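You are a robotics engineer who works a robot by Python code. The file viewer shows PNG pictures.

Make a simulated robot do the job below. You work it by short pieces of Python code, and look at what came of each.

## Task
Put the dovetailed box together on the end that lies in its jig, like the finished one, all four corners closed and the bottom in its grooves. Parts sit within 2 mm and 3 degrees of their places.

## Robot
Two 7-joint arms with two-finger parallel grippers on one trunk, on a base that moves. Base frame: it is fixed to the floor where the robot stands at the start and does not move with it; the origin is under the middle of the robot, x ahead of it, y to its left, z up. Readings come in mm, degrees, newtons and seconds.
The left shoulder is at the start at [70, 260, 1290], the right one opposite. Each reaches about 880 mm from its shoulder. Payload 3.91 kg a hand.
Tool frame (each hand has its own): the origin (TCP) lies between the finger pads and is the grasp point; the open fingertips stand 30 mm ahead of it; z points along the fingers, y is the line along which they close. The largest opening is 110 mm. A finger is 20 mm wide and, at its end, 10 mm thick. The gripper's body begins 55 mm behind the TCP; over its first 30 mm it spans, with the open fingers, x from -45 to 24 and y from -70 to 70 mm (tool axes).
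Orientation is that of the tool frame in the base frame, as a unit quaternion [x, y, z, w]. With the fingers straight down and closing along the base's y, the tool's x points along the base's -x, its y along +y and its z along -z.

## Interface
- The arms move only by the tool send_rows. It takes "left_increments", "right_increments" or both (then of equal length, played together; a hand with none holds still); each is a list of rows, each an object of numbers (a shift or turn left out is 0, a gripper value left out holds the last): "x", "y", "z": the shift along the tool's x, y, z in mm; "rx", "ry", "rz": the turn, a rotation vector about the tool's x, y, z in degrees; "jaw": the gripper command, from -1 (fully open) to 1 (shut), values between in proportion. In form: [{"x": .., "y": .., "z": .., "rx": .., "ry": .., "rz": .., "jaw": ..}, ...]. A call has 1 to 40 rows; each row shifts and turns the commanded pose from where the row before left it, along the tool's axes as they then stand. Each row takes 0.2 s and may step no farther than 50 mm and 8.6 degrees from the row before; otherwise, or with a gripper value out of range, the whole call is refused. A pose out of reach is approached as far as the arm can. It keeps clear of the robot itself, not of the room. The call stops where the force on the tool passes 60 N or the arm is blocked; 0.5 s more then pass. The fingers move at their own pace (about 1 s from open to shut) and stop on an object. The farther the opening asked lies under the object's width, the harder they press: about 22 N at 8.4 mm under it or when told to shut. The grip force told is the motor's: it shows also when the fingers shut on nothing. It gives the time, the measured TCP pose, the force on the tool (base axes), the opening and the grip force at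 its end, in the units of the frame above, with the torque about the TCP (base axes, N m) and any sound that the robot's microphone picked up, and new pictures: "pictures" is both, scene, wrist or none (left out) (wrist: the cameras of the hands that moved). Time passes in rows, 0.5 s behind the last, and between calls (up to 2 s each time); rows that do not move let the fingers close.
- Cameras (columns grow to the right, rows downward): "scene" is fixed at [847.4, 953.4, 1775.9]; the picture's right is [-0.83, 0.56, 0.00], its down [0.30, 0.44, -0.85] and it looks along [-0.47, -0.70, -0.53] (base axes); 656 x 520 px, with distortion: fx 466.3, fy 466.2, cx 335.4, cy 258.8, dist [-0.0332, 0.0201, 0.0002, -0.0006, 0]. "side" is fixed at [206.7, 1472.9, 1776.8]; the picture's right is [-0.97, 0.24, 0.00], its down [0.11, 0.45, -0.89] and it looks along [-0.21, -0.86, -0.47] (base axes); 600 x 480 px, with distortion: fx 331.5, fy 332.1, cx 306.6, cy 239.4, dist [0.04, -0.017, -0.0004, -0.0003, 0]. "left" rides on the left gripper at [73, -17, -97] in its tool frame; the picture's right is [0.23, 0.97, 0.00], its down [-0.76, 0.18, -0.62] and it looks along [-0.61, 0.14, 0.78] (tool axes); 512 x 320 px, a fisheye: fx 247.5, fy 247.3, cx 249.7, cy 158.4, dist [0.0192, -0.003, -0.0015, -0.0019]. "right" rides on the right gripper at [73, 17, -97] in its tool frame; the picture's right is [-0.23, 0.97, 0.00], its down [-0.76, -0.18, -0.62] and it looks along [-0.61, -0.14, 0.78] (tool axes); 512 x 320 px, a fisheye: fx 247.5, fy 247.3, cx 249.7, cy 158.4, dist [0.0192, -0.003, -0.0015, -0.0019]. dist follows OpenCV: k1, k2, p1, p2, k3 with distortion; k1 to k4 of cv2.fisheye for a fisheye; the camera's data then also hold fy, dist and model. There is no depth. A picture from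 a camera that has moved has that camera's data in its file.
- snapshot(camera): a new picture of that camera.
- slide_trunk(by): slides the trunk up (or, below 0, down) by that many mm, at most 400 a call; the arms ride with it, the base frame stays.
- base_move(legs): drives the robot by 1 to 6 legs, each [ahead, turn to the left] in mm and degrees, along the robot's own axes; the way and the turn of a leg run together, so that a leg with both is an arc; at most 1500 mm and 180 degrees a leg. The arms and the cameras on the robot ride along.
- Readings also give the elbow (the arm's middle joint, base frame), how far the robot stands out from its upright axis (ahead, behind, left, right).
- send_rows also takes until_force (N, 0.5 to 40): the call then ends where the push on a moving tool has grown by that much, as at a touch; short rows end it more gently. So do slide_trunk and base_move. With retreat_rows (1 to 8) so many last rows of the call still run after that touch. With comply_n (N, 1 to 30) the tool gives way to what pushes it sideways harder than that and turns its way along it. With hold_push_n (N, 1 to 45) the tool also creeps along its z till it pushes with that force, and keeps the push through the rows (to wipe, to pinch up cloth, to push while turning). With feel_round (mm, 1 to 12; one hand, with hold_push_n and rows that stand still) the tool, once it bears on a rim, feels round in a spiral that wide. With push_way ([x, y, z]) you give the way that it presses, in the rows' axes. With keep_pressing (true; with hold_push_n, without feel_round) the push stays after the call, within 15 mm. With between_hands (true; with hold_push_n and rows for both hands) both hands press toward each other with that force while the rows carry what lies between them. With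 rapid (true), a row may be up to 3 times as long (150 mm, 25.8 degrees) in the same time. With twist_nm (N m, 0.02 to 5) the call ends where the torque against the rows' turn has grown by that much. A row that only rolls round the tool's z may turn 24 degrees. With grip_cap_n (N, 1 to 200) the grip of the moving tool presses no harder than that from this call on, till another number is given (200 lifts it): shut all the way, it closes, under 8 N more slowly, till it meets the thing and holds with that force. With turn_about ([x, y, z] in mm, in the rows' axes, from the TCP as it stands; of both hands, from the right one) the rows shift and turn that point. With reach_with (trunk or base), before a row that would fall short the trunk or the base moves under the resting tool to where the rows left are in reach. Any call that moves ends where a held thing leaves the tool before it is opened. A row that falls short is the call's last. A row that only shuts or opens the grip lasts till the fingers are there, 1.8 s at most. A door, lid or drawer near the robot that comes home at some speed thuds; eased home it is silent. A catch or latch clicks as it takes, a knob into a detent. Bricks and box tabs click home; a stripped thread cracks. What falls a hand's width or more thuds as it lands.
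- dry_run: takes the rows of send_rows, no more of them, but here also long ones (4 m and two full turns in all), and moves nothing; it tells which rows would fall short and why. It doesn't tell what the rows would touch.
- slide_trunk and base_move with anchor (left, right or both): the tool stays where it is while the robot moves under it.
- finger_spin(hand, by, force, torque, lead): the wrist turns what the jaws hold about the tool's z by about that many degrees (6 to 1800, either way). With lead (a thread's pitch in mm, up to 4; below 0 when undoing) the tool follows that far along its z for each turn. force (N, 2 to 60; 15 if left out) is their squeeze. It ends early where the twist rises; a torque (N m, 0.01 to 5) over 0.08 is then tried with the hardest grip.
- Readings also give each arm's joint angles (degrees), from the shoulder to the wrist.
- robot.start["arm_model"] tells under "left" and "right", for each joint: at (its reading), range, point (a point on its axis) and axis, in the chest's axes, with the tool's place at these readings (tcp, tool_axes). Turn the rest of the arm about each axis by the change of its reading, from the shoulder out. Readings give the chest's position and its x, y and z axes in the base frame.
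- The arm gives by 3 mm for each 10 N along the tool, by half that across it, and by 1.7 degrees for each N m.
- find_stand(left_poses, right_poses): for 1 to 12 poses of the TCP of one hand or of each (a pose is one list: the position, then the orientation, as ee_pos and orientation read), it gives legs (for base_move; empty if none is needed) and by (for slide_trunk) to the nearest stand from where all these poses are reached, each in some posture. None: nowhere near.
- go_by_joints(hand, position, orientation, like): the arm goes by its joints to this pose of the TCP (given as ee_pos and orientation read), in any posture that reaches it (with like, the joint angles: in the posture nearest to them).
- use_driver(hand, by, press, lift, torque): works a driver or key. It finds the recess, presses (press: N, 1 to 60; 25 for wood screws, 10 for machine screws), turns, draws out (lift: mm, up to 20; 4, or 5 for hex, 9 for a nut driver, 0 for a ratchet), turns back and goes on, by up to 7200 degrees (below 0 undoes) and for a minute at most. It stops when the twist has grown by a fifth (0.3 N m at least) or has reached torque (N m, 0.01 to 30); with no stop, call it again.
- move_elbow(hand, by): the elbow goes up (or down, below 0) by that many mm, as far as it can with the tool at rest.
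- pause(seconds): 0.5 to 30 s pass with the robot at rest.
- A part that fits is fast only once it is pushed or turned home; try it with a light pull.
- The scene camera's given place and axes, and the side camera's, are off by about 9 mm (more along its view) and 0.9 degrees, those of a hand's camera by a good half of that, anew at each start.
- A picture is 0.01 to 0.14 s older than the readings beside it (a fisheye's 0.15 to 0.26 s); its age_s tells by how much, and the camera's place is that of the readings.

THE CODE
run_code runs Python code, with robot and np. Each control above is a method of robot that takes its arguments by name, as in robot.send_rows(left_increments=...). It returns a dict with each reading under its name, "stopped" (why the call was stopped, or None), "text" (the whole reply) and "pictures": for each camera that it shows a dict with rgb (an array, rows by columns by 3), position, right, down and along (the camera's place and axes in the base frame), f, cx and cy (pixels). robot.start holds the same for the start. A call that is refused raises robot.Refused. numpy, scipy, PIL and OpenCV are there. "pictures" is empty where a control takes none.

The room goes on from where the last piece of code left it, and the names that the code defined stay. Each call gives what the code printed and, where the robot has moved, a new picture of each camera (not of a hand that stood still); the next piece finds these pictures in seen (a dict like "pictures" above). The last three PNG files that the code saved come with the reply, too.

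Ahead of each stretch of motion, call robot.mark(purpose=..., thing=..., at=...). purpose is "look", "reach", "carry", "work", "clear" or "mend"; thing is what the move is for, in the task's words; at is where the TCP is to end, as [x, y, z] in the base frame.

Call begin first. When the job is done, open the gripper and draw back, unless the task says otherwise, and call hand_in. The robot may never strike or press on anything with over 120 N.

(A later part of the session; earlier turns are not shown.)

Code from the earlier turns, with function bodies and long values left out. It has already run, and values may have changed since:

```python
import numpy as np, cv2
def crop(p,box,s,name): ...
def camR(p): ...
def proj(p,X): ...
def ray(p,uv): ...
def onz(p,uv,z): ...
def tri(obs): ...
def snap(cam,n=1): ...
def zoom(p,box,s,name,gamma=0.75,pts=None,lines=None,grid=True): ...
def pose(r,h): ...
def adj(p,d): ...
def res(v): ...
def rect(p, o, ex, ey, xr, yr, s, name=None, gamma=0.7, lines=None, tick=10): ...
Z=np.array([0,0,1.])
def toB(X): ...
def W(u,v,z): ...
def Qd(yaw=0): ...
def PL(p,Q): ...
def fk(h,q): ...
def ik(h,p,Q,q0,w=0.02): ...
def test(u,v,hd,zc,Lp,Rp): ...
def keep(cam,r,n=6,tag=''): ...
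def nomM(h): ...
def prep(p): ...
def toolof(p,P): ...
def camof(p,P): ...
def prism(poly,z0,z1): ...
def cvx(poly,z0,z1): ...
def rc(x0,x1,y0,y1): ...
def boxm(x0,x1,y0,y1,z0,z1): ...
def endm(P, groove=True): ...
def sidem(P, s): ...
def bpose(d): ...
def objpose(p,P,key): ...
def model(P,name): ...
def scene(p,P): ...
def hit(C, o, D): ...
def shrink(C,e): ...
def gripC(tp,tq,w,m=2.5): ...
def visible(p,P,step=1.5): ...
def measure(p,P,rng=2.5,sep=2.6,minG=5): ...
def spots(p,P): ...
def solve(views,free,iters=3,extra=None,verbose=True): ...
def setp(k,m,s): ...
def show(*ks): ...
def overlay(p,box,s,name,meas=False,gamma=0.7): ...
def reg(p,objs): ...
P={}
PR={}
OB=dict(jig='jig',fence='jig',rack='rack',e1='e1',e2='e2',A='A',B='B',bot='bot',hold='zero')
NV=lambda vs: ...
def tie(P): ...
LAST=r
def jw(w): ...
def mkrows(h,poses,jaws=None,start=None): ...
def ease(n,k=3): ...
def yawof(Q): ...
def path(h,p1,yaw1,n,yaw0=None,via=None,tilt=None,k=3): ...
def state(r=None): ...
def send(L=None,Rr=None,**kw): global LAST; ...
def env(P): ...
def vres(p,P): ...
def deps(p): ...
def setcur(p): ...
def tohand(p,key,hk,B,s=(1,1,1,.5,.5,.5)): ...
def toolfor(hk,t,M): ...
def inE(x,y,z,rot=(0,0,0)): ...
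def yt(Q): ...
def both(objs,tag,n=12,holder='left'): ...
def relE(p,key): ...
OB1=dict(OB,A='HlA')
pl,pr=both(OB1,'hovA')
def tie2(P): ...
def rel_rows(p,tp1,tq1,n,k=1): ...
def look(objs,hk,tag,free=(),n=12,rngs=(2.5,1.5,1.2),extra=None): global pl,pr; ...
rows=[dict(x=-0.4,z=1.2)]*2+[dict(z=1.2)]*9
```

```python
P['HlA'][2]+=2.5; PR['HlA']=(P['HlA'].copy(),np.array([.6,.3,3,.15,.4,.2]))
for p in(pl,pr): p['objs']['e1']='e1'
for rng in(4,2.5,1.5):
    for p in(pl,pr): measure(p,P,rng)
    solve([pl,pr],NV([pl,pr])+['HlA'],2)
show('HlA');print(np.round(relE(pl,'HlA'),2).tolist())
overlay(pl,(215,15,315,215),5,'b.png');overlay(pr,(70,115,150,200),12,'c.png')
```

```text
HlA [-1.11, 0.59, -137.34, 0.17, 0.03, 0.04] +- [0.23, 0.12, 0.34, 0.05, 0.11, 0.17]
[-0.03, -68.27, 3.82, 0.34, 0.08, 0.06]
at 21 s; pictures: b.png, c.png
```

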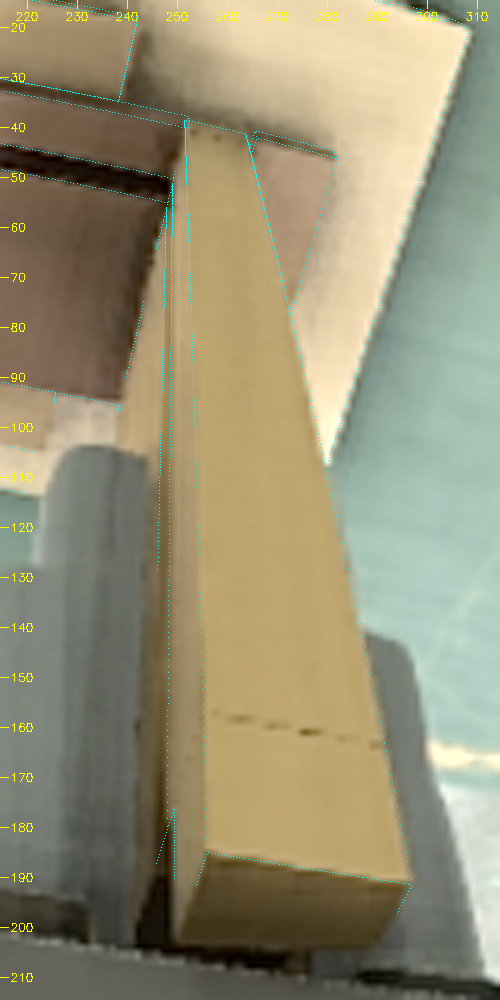

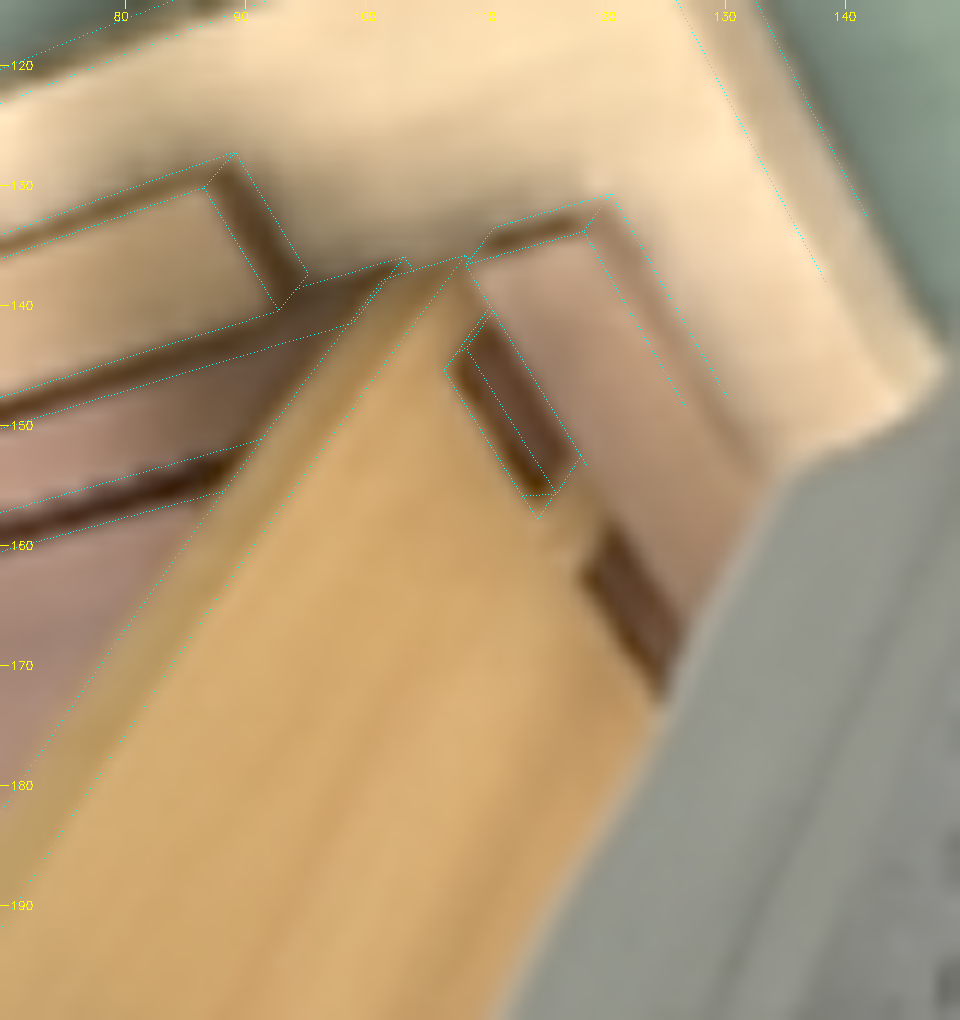

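```python
robot.mark(purpose='work',thing='the first side',at=(toolof(pl,P)[0]-Z*4).tolist())
send([dict(y=0.35,z=1.3),dict(y=0.35,z=1.3),dict(z=1.2),dict(z=1.0),dict(z=0.8),dict(z=0.6)],until_force=8)
PR['HlA']=(P['HlA'].copy(),np.array([.3,.3,.6,.1,.2,.2]))
look(OB1,'HlA','seatA',n=6)
overlay(pr,(70,115,150,200),12,'c.png')
```

```text
left uvz [6.08, -71.73, 948.1] yaw 179.35 tilt [-0.13, 0.09] F [0.3, 0.4, -0.5] T [0.01, -0.04, 0.02] w 11.6 21.9 [95.0, -6.0, -113.0, 98.0, -66.0, 2.0, 11.0]
right uvz [70.21, -260.45, 945.5] yaw -179.93 tilt [-0.04, 0.23] F [0.1, 0.1, 0.8] T [0.01, 0.01, 0.02] w 86.1 0.2 [94.0, 28.0, -114.0, 105.0, -68.0, -2.0, -13.0]
stopped stopped in row 6 (left hand): the force on the tool changed by as much as was asked; the commanded pose now lies on the row's line, as far along as the tool got t 22.7 []
[0.1 0.2]
n19 [-0.48, -0.1, 0.67, 0.32, -0.09, -0.03] +- [0.21, 0.19, 0.11, 0.05, 0.08, 0.04]
n20 [0.94, 0.4, -0.35, 0.02, -0.07, -0.11] +- [0.23, 0.17, 0.39, 0.06, 0.09, 0.03]
HlA [-1.13, 0.55, -137.38, 0.17, 0.02, 0.12] +- [0.19, 0.13, 0.27, 0.05, 0.09, 0.17]
rel [-0.09, -68.74, 0.91, 0.37, 0.1, 0.12]
tools [5.99, -71.71, 949.45] [70.76, -259.99, 944.94]
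at 23 s; pictures: scene, side, c.png
```

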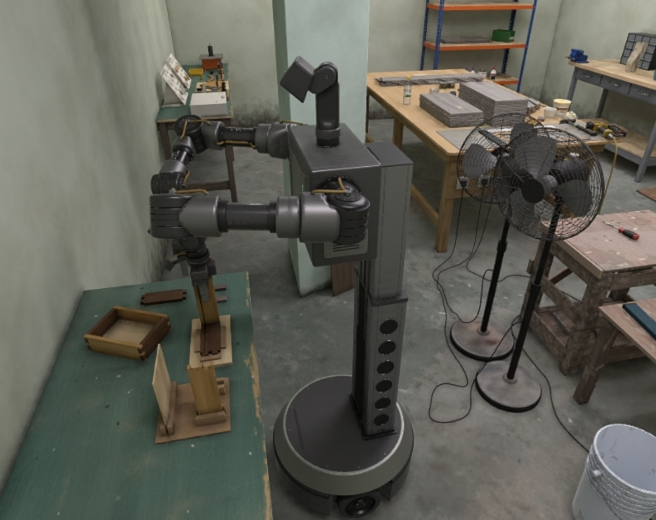

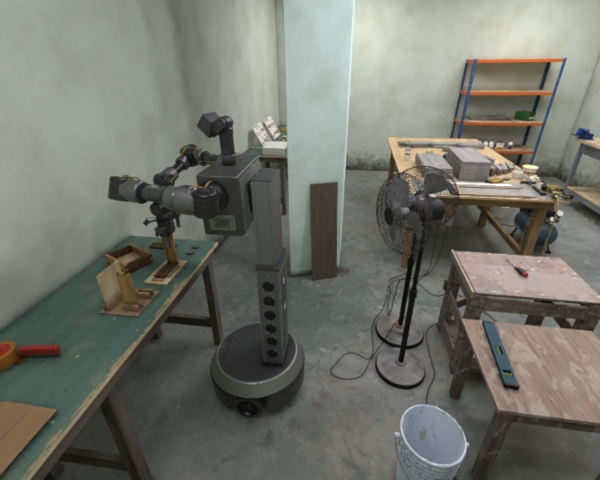

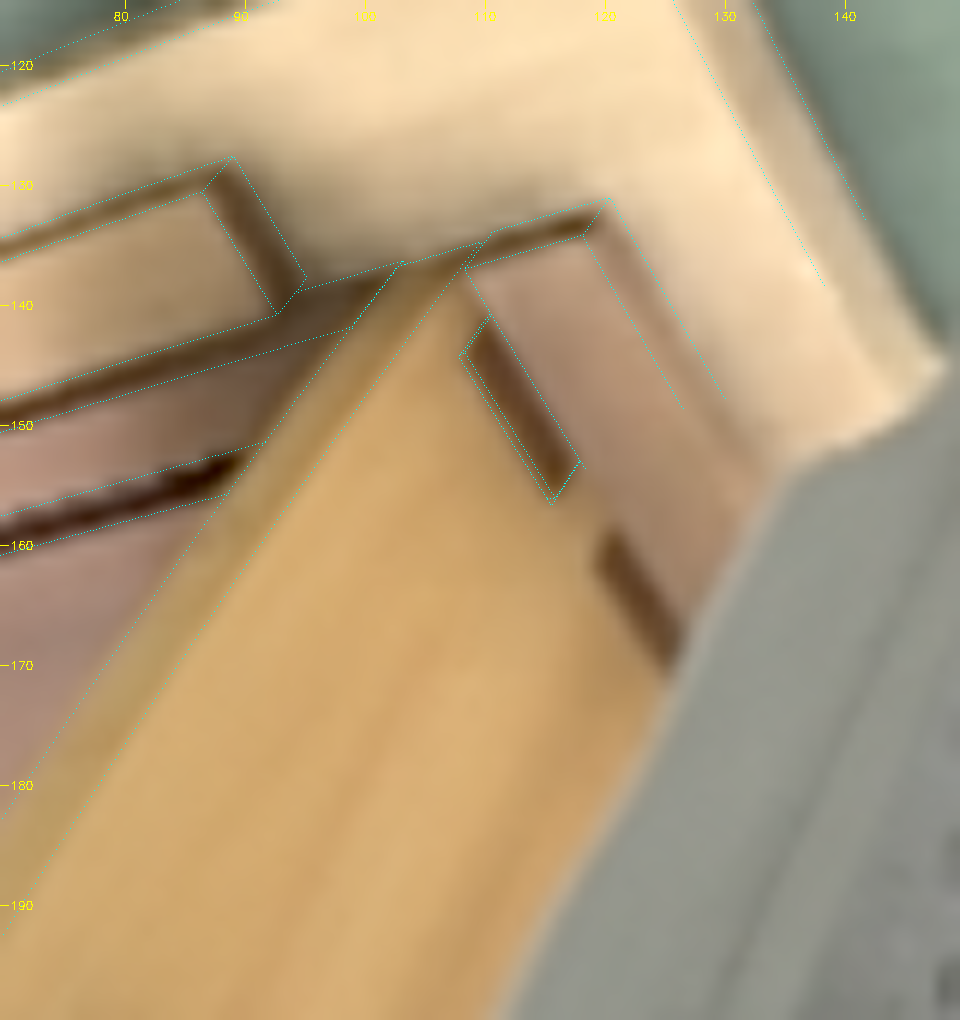

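```python
robot.mark(purpose='clear',thing='the first side',at=(toolof(pl,P)[0]+Z*95).tolist())
send([dict(z=1.0),dict(jaw=jw(40))])
setp('A2',np.r_[toB(inE(0,-69,0)[0]),0,0,P['e1'][5]],[1,1,.3,1,.5,1])
OB2=dict(OB,A='A2')
look(OB2,None,'relA',free=['A2'],n=6)
print(np.round(relE(pl,'A2'),2).tolist())
overlay(pl,(85,0,345,235),4,'b.png')
```

```text
left uvz [5.36, -71.26, 947.2] yaw 179.35 tilt [-0.13, 0.09] F [-0.3, -0.9, 0.0] T [0.0, 0.0, 0.01] w 39.4 0.1 [95.0, -6.0, -113.0, 98.0, -66.0, 2.0, 11.0]
right uvz [70.47, -260.57, 945.4] yaw -179.93 tilt [-0.04, 0.23] F [0.4, -0.1, -0.5] T [0.02, -0.0, 0.02] w 86.1 0.1 [94.0, 28.0, -114.0, 105.0, -68.0, -2.0, -13.0]
stopped None t 23.5 []
[0.2 0.2]
n21 [0.38, -0.98, 0.67, 0.33, -0.12, 0.02] +- [0.22, 0.18, 0.11, 0.05, 0.07, 0.04]
n22 [0.64, 0.61, -0.25, 0.06, -0.1, -0.1] +- [0.23, 0.17, 0.39, 0.06, 0.09, 0.03]
A2 [4.62, -70.86, 811.19, 0.42, -0.03, -0.47] +- [0.26, 0.16, 0.22, 0.08, 0.13, 0.19]
tools [6.26, -71.95, 948.35] [70.63, -260.03, 944.94]
[-0.14, -68.95, 0.03, 0.42, -0.03, 0.12]
at 24 s; pictures: scene, left, side, b.png
```

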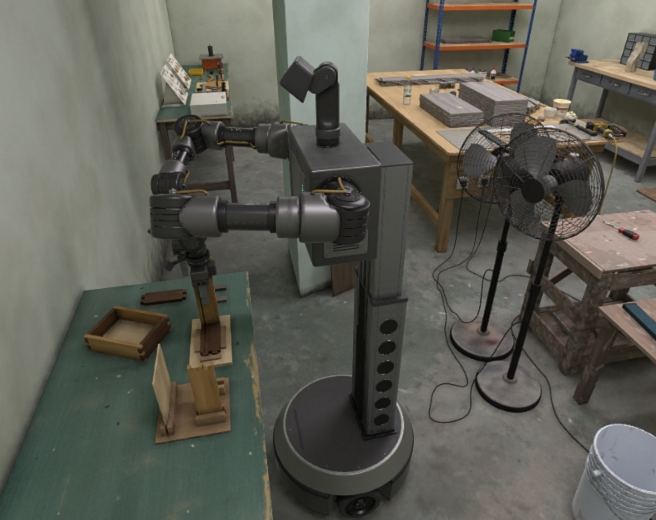

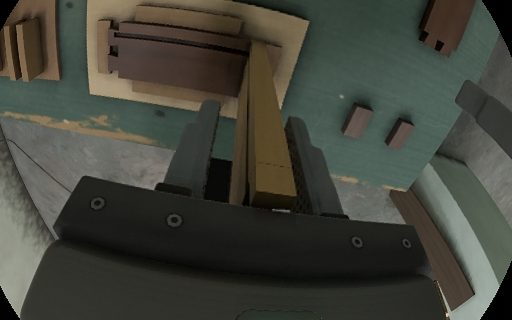

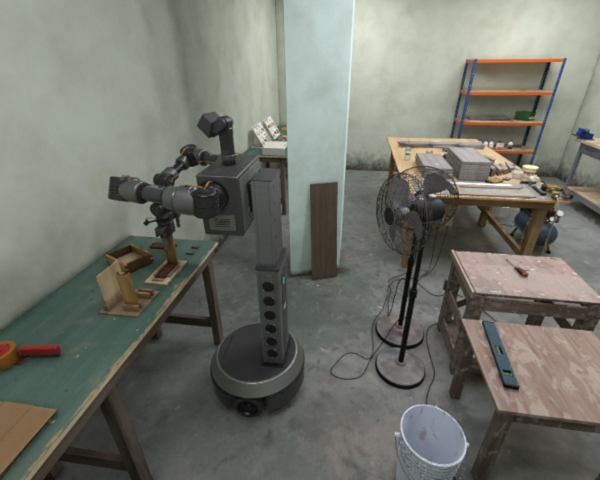

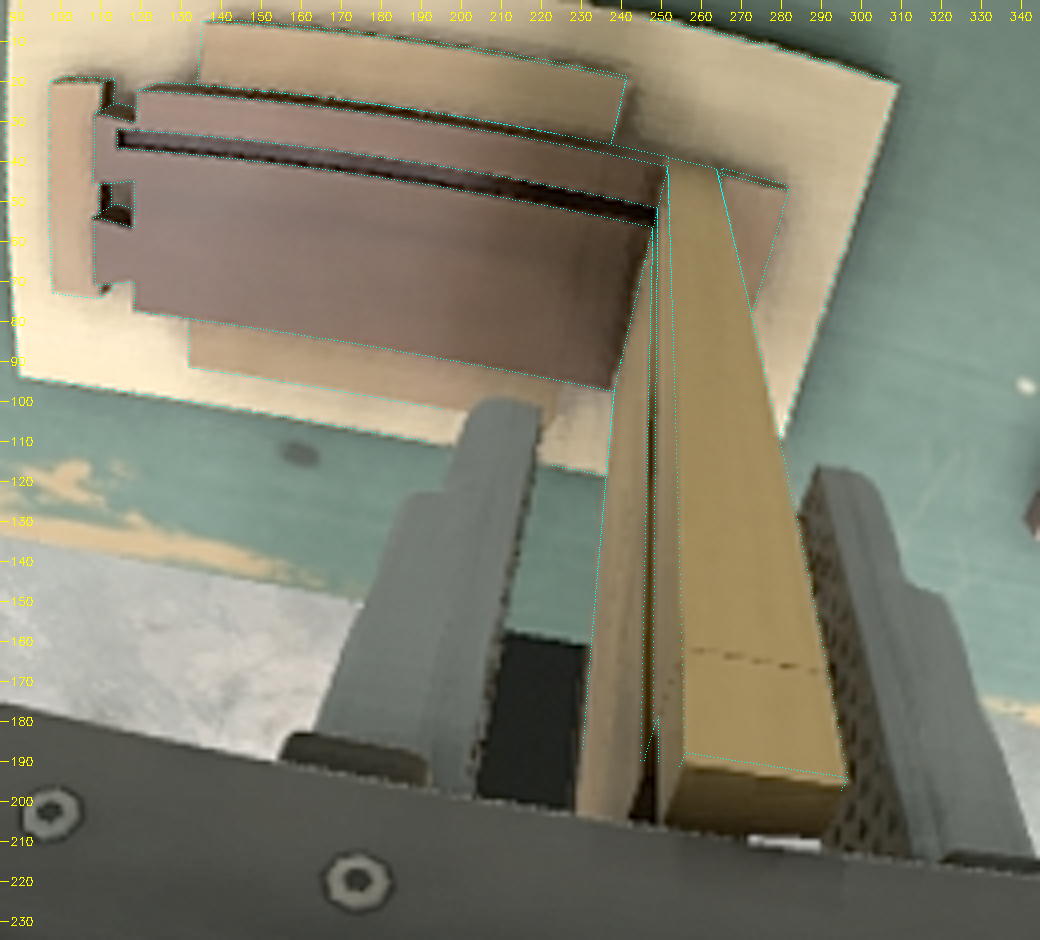

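```python
setcur(pl); p0=toB(pose(LAST,'left')[0])
tB=W(3.6,292.9,952)
ps=path('left',tB,179.4,20,via=[W(p0[0],p0[1],1030),W(p0[0],p0[1],1060),W(5,-20,1062),W(4,245,1058),W(3.6,292.9,1055),W(3.6,292.9,1020)])
print(np.array([toB(a) for a,b in ps]))
rows=mkrows('left',ps)
robot.mark(purpose='reach',thing='the second side',at=tB.tolist())
send(rows+[{'jaw':1.0}])
pl=keep('left',LAST,8,'gripB'); reg(pl,OB2); PR['n%d'%pl['id']]=(np.zeros(6),np.array([1,1,1,.15,.15,.15]))
pl['skip']=['B']
for rng in(2.5,1.5): measure(pl,P,rng); spots(pl,P); print(solve([pl],NV([pl])))
show(*NV([pl]))
overlay(pl,(100,0,512,240),3.3,'a.png',True)
```

```text
[[   6.3  -72.   956.7]
 [   6.3  -72.   973.3]
 [   6.3  -72.   998.3]
 [   6.3  -72.  1031.5]
 [   6.   -60.1 1058.9]
 [   5.3  -27.  1061.3]
 [   5.     6.3 1061.3]
 [   4.8   39.6 1061. ]
 [   4.7   72.8 1060.6]
 [   4.5  106.1 1060.1]
 [   4.4  139.4 1059.6]
 [   4.3  172.6 1059. ]
 [   4.1  205.9 1058.4]
 [   4.   239.1 1057.6]
 [   3.8  272.4 1056.2]
 [   3.6  292.9 1035.2]
 [   3.6  292.9 1001.9]
 [   3.6  292.9  977. ]
 [   3.6  292.9  960.3]
 [   3.6  292.9  952. ]]
left uvz [4.26, 294.7, 950.6] yaw 179.35 tilt [-0.13, 0.09] F [-0.6, -0.8, 0.3] T [-0.07, 0.02, -0.01] w 11.6 21.9 [100.0, 49.0, -123.0, 118.0, -64.0, -6.0, -26.0]
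right uvz [70.44, -260.47, 945.3] yaw -179.93 tilt [-0.04, 0.23] F [-0.1, 0.9, 0.1] T [0.0, 0.0, -0.02] w 86.1 0.0 [94.0, 28.0, -114.0, 105.0, -68.0, -2.0, -13.0]
stopped None t 28.6 []
[0.1]
[0.1]
n23 [-1.07, -0.47, -0.5, 0.06, 0.12, 0.08] +- [0.18, 0.21, 0.26, 0.06, 0.07, 0.03]
at 29 s; pictures: scene, left, side, a.png
```

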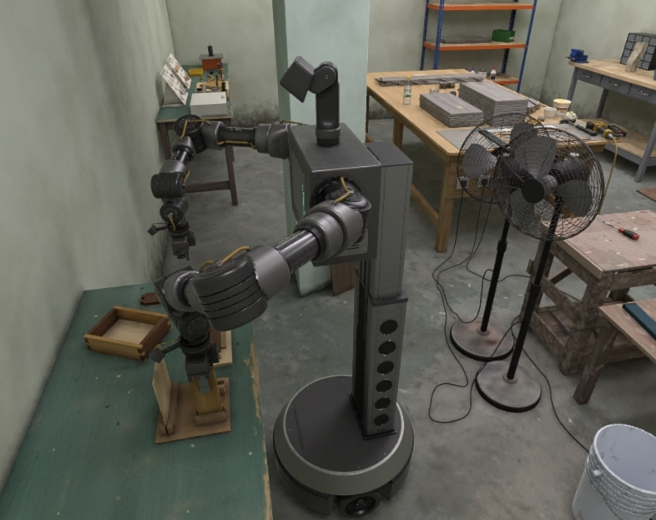

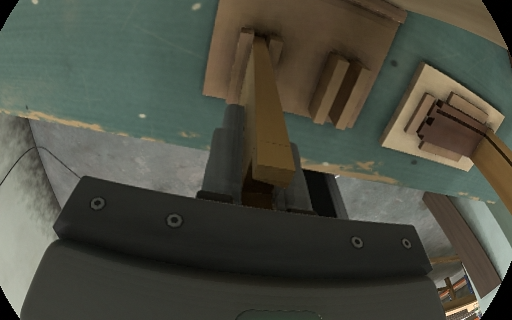

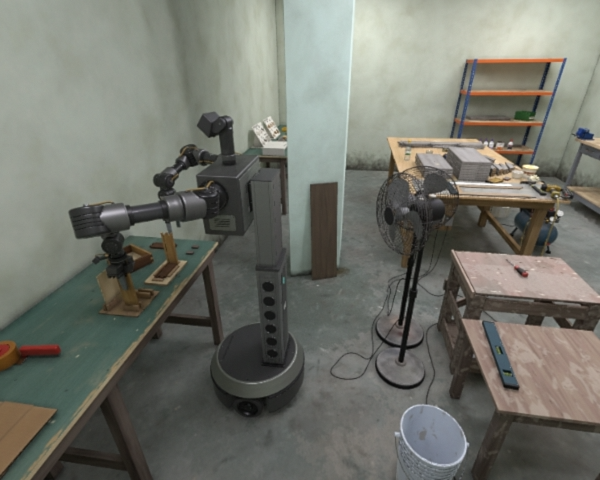

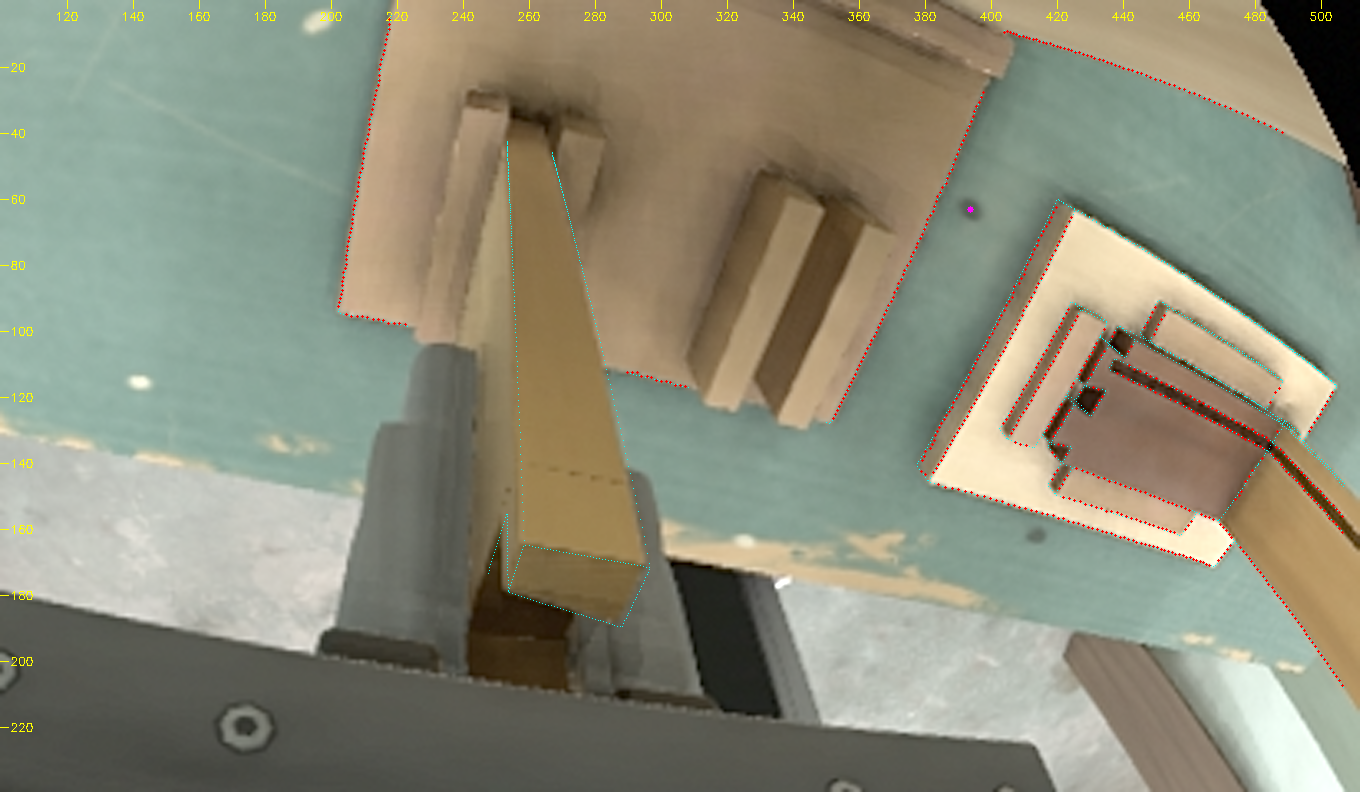

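```python
setcur(pl)
tohand(pl,'B','HlB',np.diag([1,-1,-1]),s=(1,.4,1,.2,.5,.3))
P['HlB'][[1,3,5]]=P['HlA'][[1,3,5]]; PR['HlB']=(P['HlB'].copy(),PR['HlB'][1])
pl['objs']['B']='HlB'; pl['skip']=[]
measure(pl,P,2.5); solve([pl],NV([pl])+['HlB']); show('HlB')
tp,tq=toolfor('HlB',*inE(0,69,17)); y,tl=yt(tq); print(toB(tp),y,tl)
p0=toB(pose(LAST,'left')[0]); t1=toB(tp)
robot.mark(purpose='carry',thing='the second side',at=tp.tolist())
ps=path('left',tp,y,15,via=[W(p0[0],p0[1],p0[2]+42),W(p0[0],p0[1],p0[2]+58),W(p0[0],p0[1]-50,p0[2]+58),W(t1[0],t1[1]+5,p0[2]+55)],tilt=tl)
send(mkrows('left',ps)+[{}])
OB3=dict(OB2,B='HlB')
look(OB3,'HlB','hovB',rngs=(3,2,1.2))
overlay(pl,(195,0,445,215),5,'b.png',True);overlay(pr,(10,110,130,230),8,'c.png')
```

```text
HlB [0.84, -0.2, -144.63, 0.07, -0.22, -0.15] +- 0
HlB [1.14, 0.5, -144.48, 0.13, -0.18, 0.17] +- [0.64, 0.27, 0.44, 0.08, 0.21, 0.25]
[  5.5  66.9 972.6] 179.24421664846002 [-0.1  0.2 -0. ]
left uvz [3.92, 66.93, 971.6] yaw 179.13 tilt [-0.29, 0.3] F [0.2, -0.2, -0.7] T [-0.01, 0.02, -0.05] w 11.5 21.6 [98.0, 16.0, -113.0, 116.0, -67.0, -2.0, 6.0]
right uvz [70.49, -260.34, 945.4] yaw -179.93 tilt [-0.04, 0.23] F [-0.9, -0.1, 0.9] T [0.0, -0.01, 0.02] w 86.1 0.0 [94.0, 28.0, -114.0, 105.0, -68.0, -2.0, -13.0]
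stopped None t 32.1 []
[0.1 0.1]
n24 [0.43, -0.99, 1.76, -0.01, 0.16, 0.05] +- [0.13, 0.14, 0.08, 0.03, 0.04, 0.04]
n25 [0.7, 0.53, -0.17, 0.02, -0.1, -0.08] +- [0.21, 0.18, 0.39, 0.07, 0.08, 0.03]
HlB [1.05, 0.34, -144.5, 0.08, -0.15, 0.1] +- [0.19, 0.13, 0.33, 0.06, 0.09, 0.18]
rel [-1.23, 67.63, 18.03, -0.36, 0.23, -0.18]
tools [4.86, 66.49, 973.69] [70.74, -259.87, 945.01]
at 32 s; pictures: scene, left, side, b.png, c.png
```

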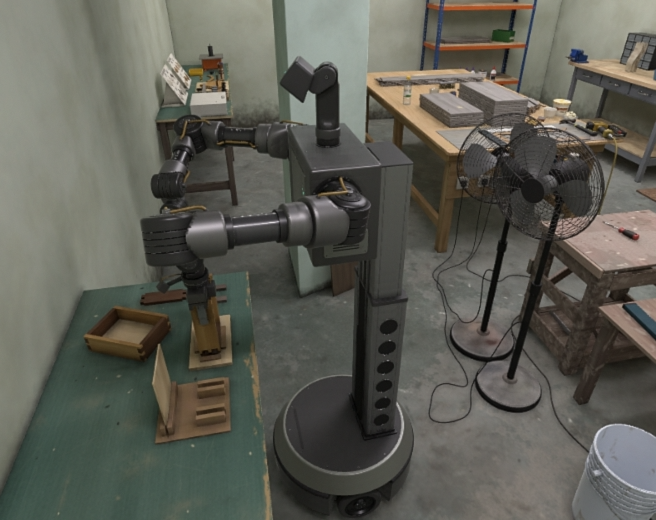

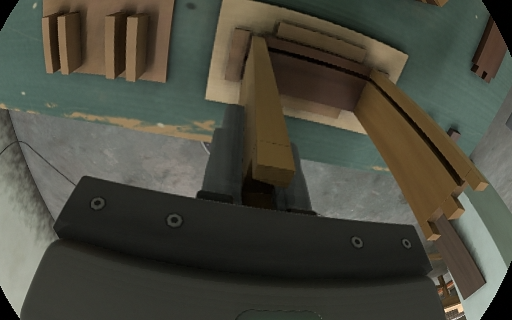

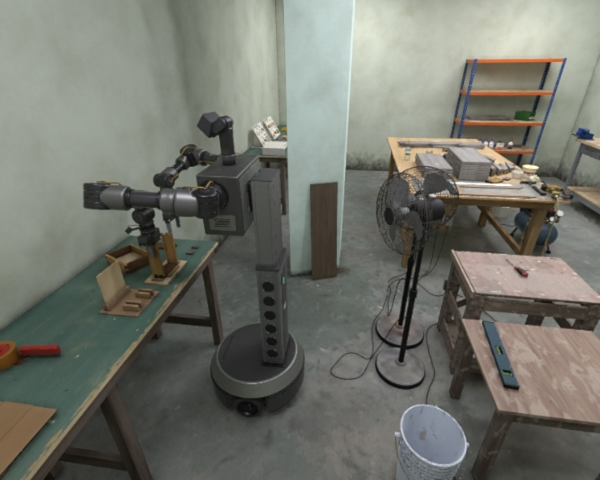

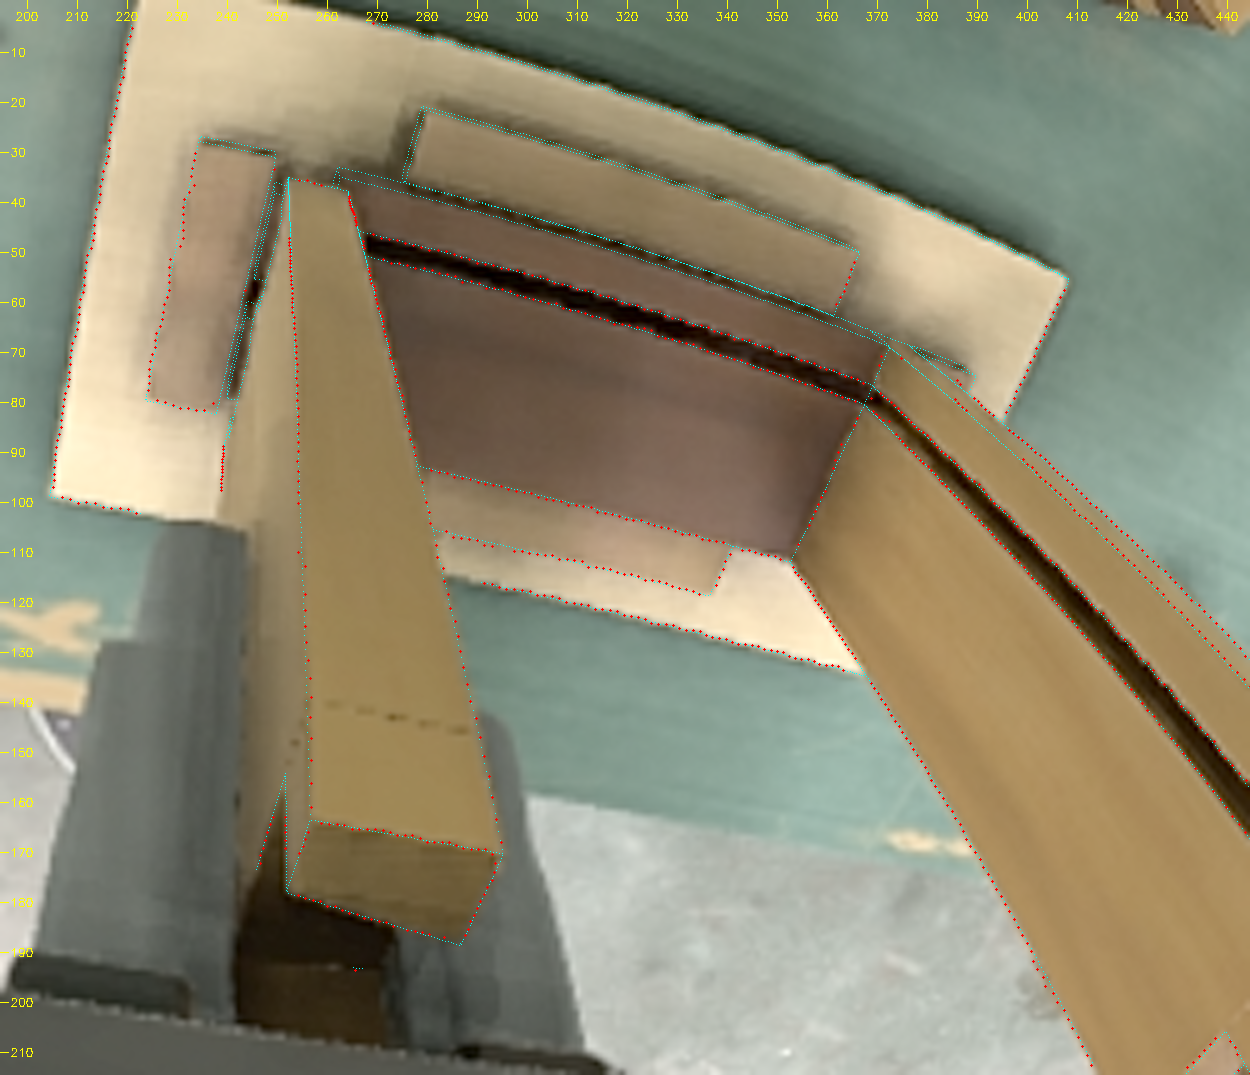

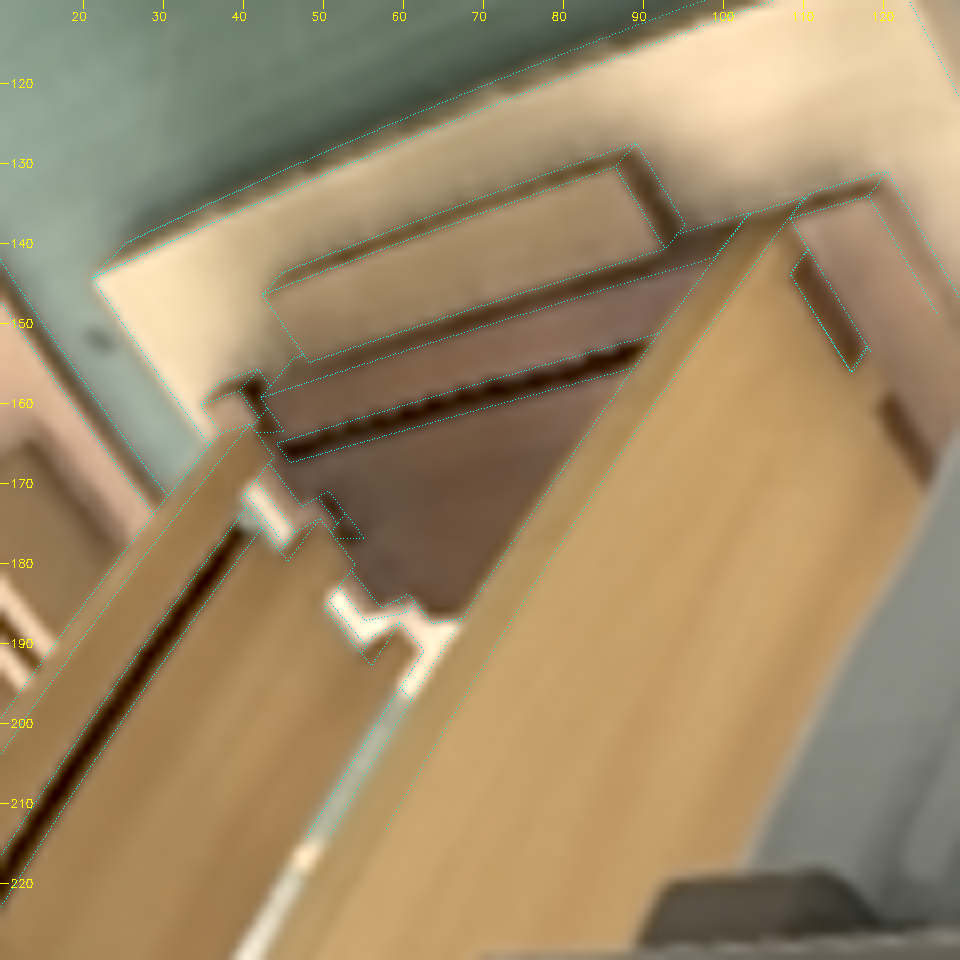

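```python
tp,tq=toolfor('HlB',*inE(0,69.1,15))
robot.mark(purpose='work',thing='the second side',at=(tp-Z*15).tolist())
rows=rel_rows(pl,tp,tq,2)+[dict(z=1.0)]*3+[dict(z=2.0)]*4
send(rows,until_force=6)
PR['HlB']=(P['HlB'].copy(),np.array([.3,.3,.6,.1,.2,.2]))
look(OB3,'HlB','inB',n=8)
overlay(pr,(10,110,130,230),8,'c.png')
```

```text
left uvz [5.16, 66.77, 959.6] yaw 179.01 tilt [0.09, 0.13] F [0.3, -0.7, -0.9] T [-0.0, -0.04, 0.03] w 11.5 22.0 [96.0, 15.0, -114.0, 115.0, -67.0, -4.0, 6.0]
right uvz [70.53, -260.44, 945.3] yaw -179.93 tilt [-0.04, 0.23] F [-0.7, 0.2, 0.6] T [0.01, -0.03, 0.0] w 86.1 0.1 [94.0, 28.0, -114.0, 105.0, -68.0, -2.0, -13.0]
stopped None t 34.3 []
[0.1 0.1]
n26 [0.54, 0.35, -0.16, -0.03, 0.17, 0.05] +- [0.12, 0.14, 0.09, 0.03, 0.04, 0.04]
n27 [0.58, 0.64, -0.05, 0.03, -0.08, -0.09] +- [0.2, 0.18, 0.39, 0.07, 0.08, 0.03]
HlB [1.08, 0.34, -144.46, 0.07, -0.15, 0.04] +- [0.17, 0.12, 0.24, 0.05, 0.07, 0.15]
rel [-0.27, 69.69, 4.28, 0.09, 0.13, -0.23]
tools [5.54, 67.38, 959.9] [70.62, -259.9, 945.04]
at 34 s; pictures: scene, left, side, c.png
```

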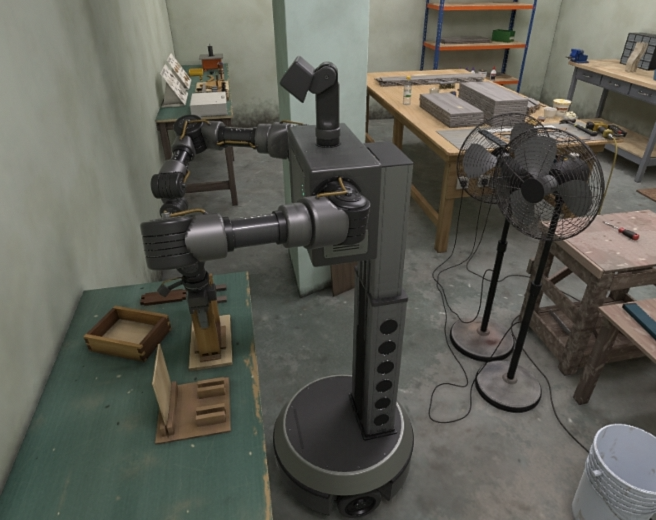

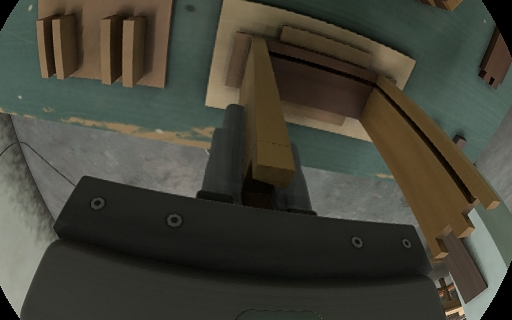

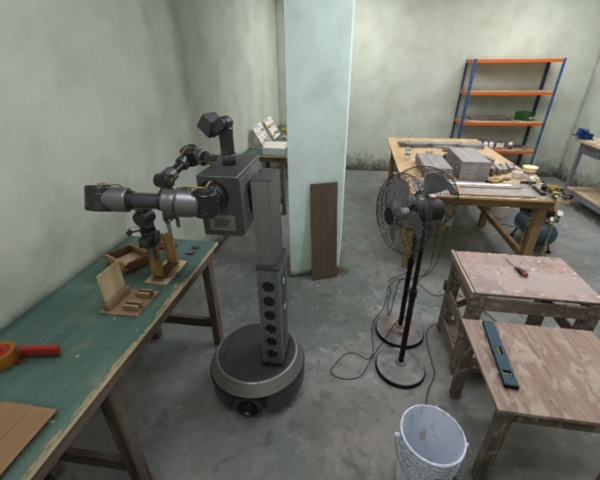

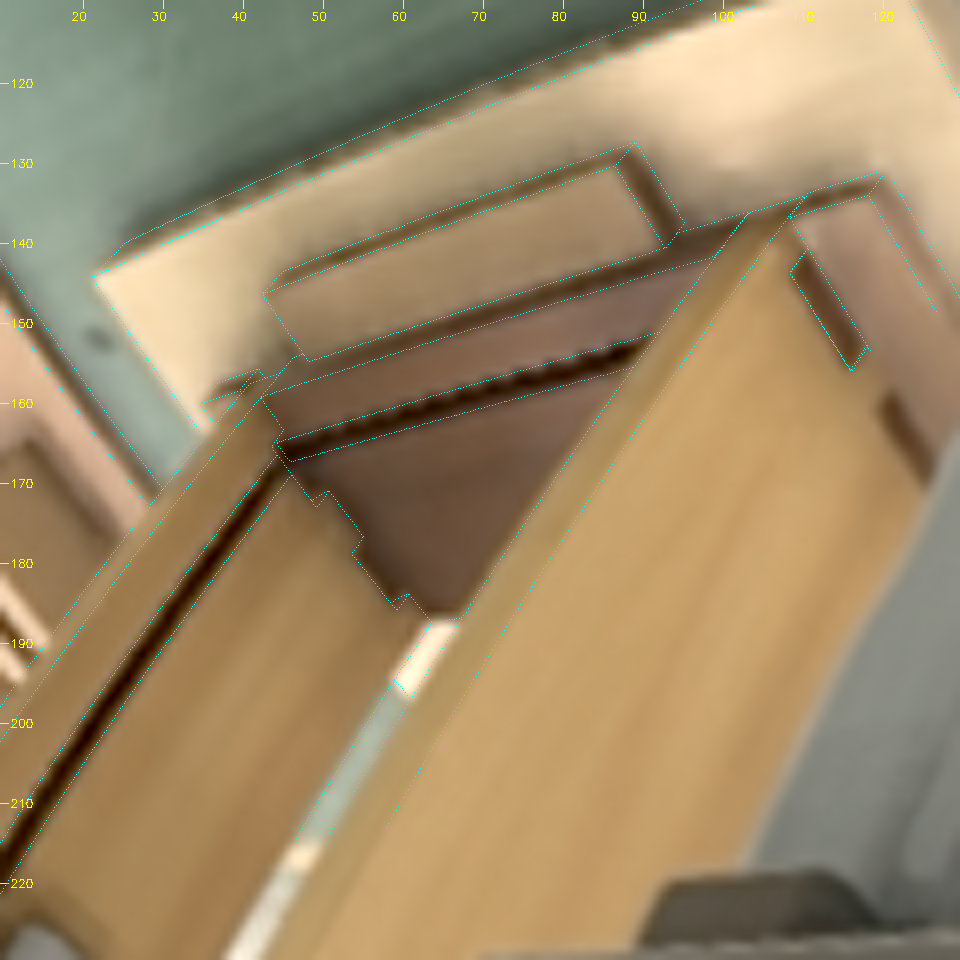

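```python
robot.mark(purpose='work',thing='the second side',at=(toolof(pl,P)[0]-Z*4.3).tolist())
send([dict(x=0.1,y=0.35,z=1.2)]*2+[dict(z=1.2)]*7,until_force=15)
look(OB3,'HlB','seatB',n=8)
overlay(pr,(10,110,130,230),8,'c.png')
```

```text
left uvz [7.37, 66.35, 956.5] yaw 179.13 tilt [0.38, -0.16] F [0.9, -0.4, 0.6] T [0.03, -0.02, 0.01] w 11.5 22.4 [96.0, 15.0, -115.0, 114.0, -66.0, -4.0, 6.0]
right uvz [70.47, -260.57, 945.4] yaw -179.93 tilt [-0.04, 0.23] F [0.4, -0.7, -0.1] T [-0.02, -0.01, 0.03] w 86.1 0.1 [94.0, 28.0, -114.0, 105.0, -68.0, -2.0, -13.0]
stopped stopped in row 9 (left hand): the force on the tool changed by as much as was asked; the commanded pose now lies on the row's line, as far along as the tool got t 36.7 []
[0.1 0.1]
n28 [0.49, 0.41, -1.15, -0.02, 0.33, 0.03] +- [0.12, 0.13, 0.1, 0.03, 0.04, 0.03]
n29 [1.58, 0.52, -0.4, 0.01, 0.02, -0.02] +- [0.2, 0.19, 0.4, 0.07, 0.08, 0.03]
HlB [1.17, 0.4, -144.35, 0.09, -0.15, 0.11] +- [0.18, 0.12, 0.25, 0.05, 0.08, 0.15]
rel [1.34, 69.25, 0.51, 0.3, -0.01, -0.16]
tools [6.7, 66.41, 956.03] [71.42, -259.78, 944.9]
at 37 s; pictures: scene, left, side, c.png
```

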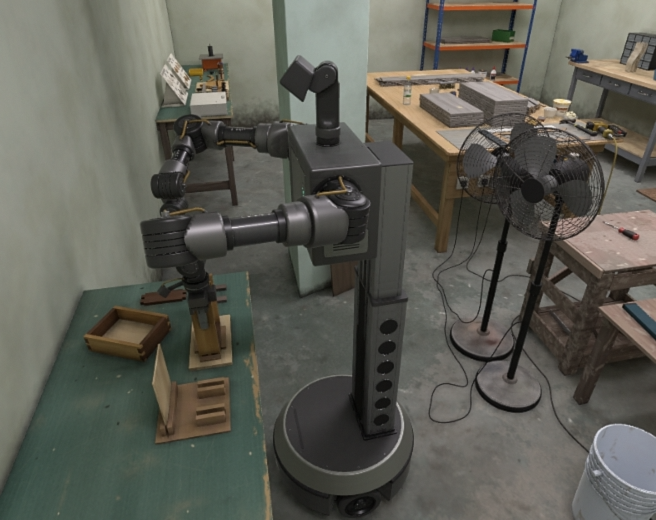

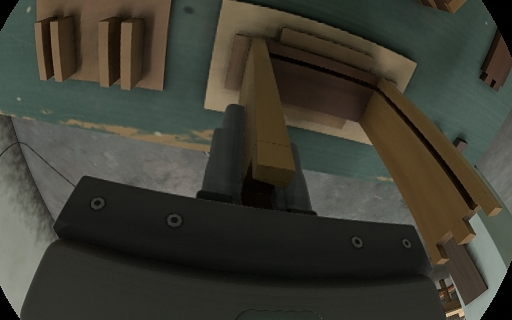

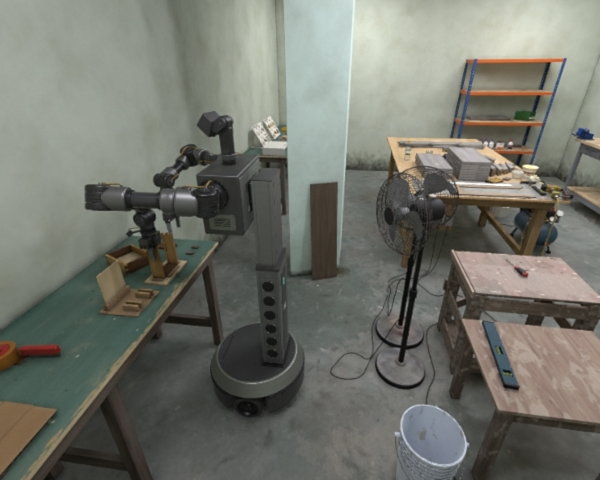

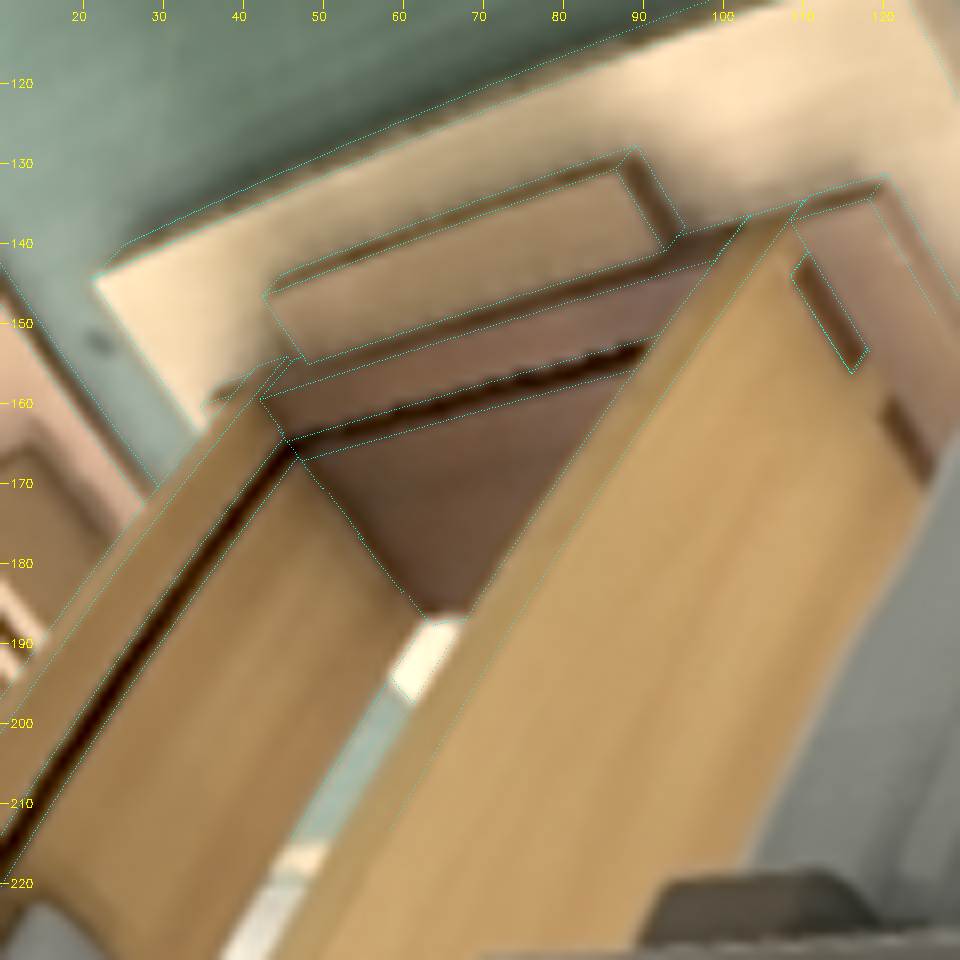

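```python
setp('e1b',P['e1'],[1,1,0,0,0,.5]); setp('A3',P['A2'],[1,1,0.2,.5,.3,.5])
for p in(pl,pr): p['objs'].update(e1='e1b',A='A3')
for rng in(1.5,1.2):
    for p in(pl,pr): measure(p,P,rng)
    solve([pl,pr],NV([pl,pr])+['HlB','e1b','A3'],2)
show('e1','e1b','A2','A3','HlB');print(np.round(relE(pl,'HlB'),2).tolist(),np.round(relE(pl,'A3'),2).tolist())
overlay(pl,(215,10,400,130),7,'b.png')
```

```text
e1 [5.48, -1.92, 811.16, 0.0, 0.0, -0.59] +- [0.36, 0.35, 1.23, 0.0, 0.0, 0.1]
e1b [5.84, -1.45, 811.16, 0.0, 0.0, -1.09] +- [0.12, 0.33, 0.0, 0.0, 0.0, 0.14]
A2 [4.62, -70.86, 811.19, 0.42, -0.03, -0.47] +- [0.26, 0.16, 0.22, 0.08, 0.13, 0.19]
A3 [4.61, -70.9, 811.59, 0.48, -0.29, -1.09] +- [0.17, 0.23, 0.14, 0.14, 0.09, 0.26]
HlB [1.16, 0.37, -144.51, 0.09, -0.19, 0.11] +- [0.18, 0.12, 0.26, 0.05, 0.08, 0.15]
[1.53, 69.35, 0.89, 0.44, -0.32, -0.19] [-0.15, -68.99, 0.42, 0.48, -0.29, -0.5]
at 37 s; pictures: b.png
```

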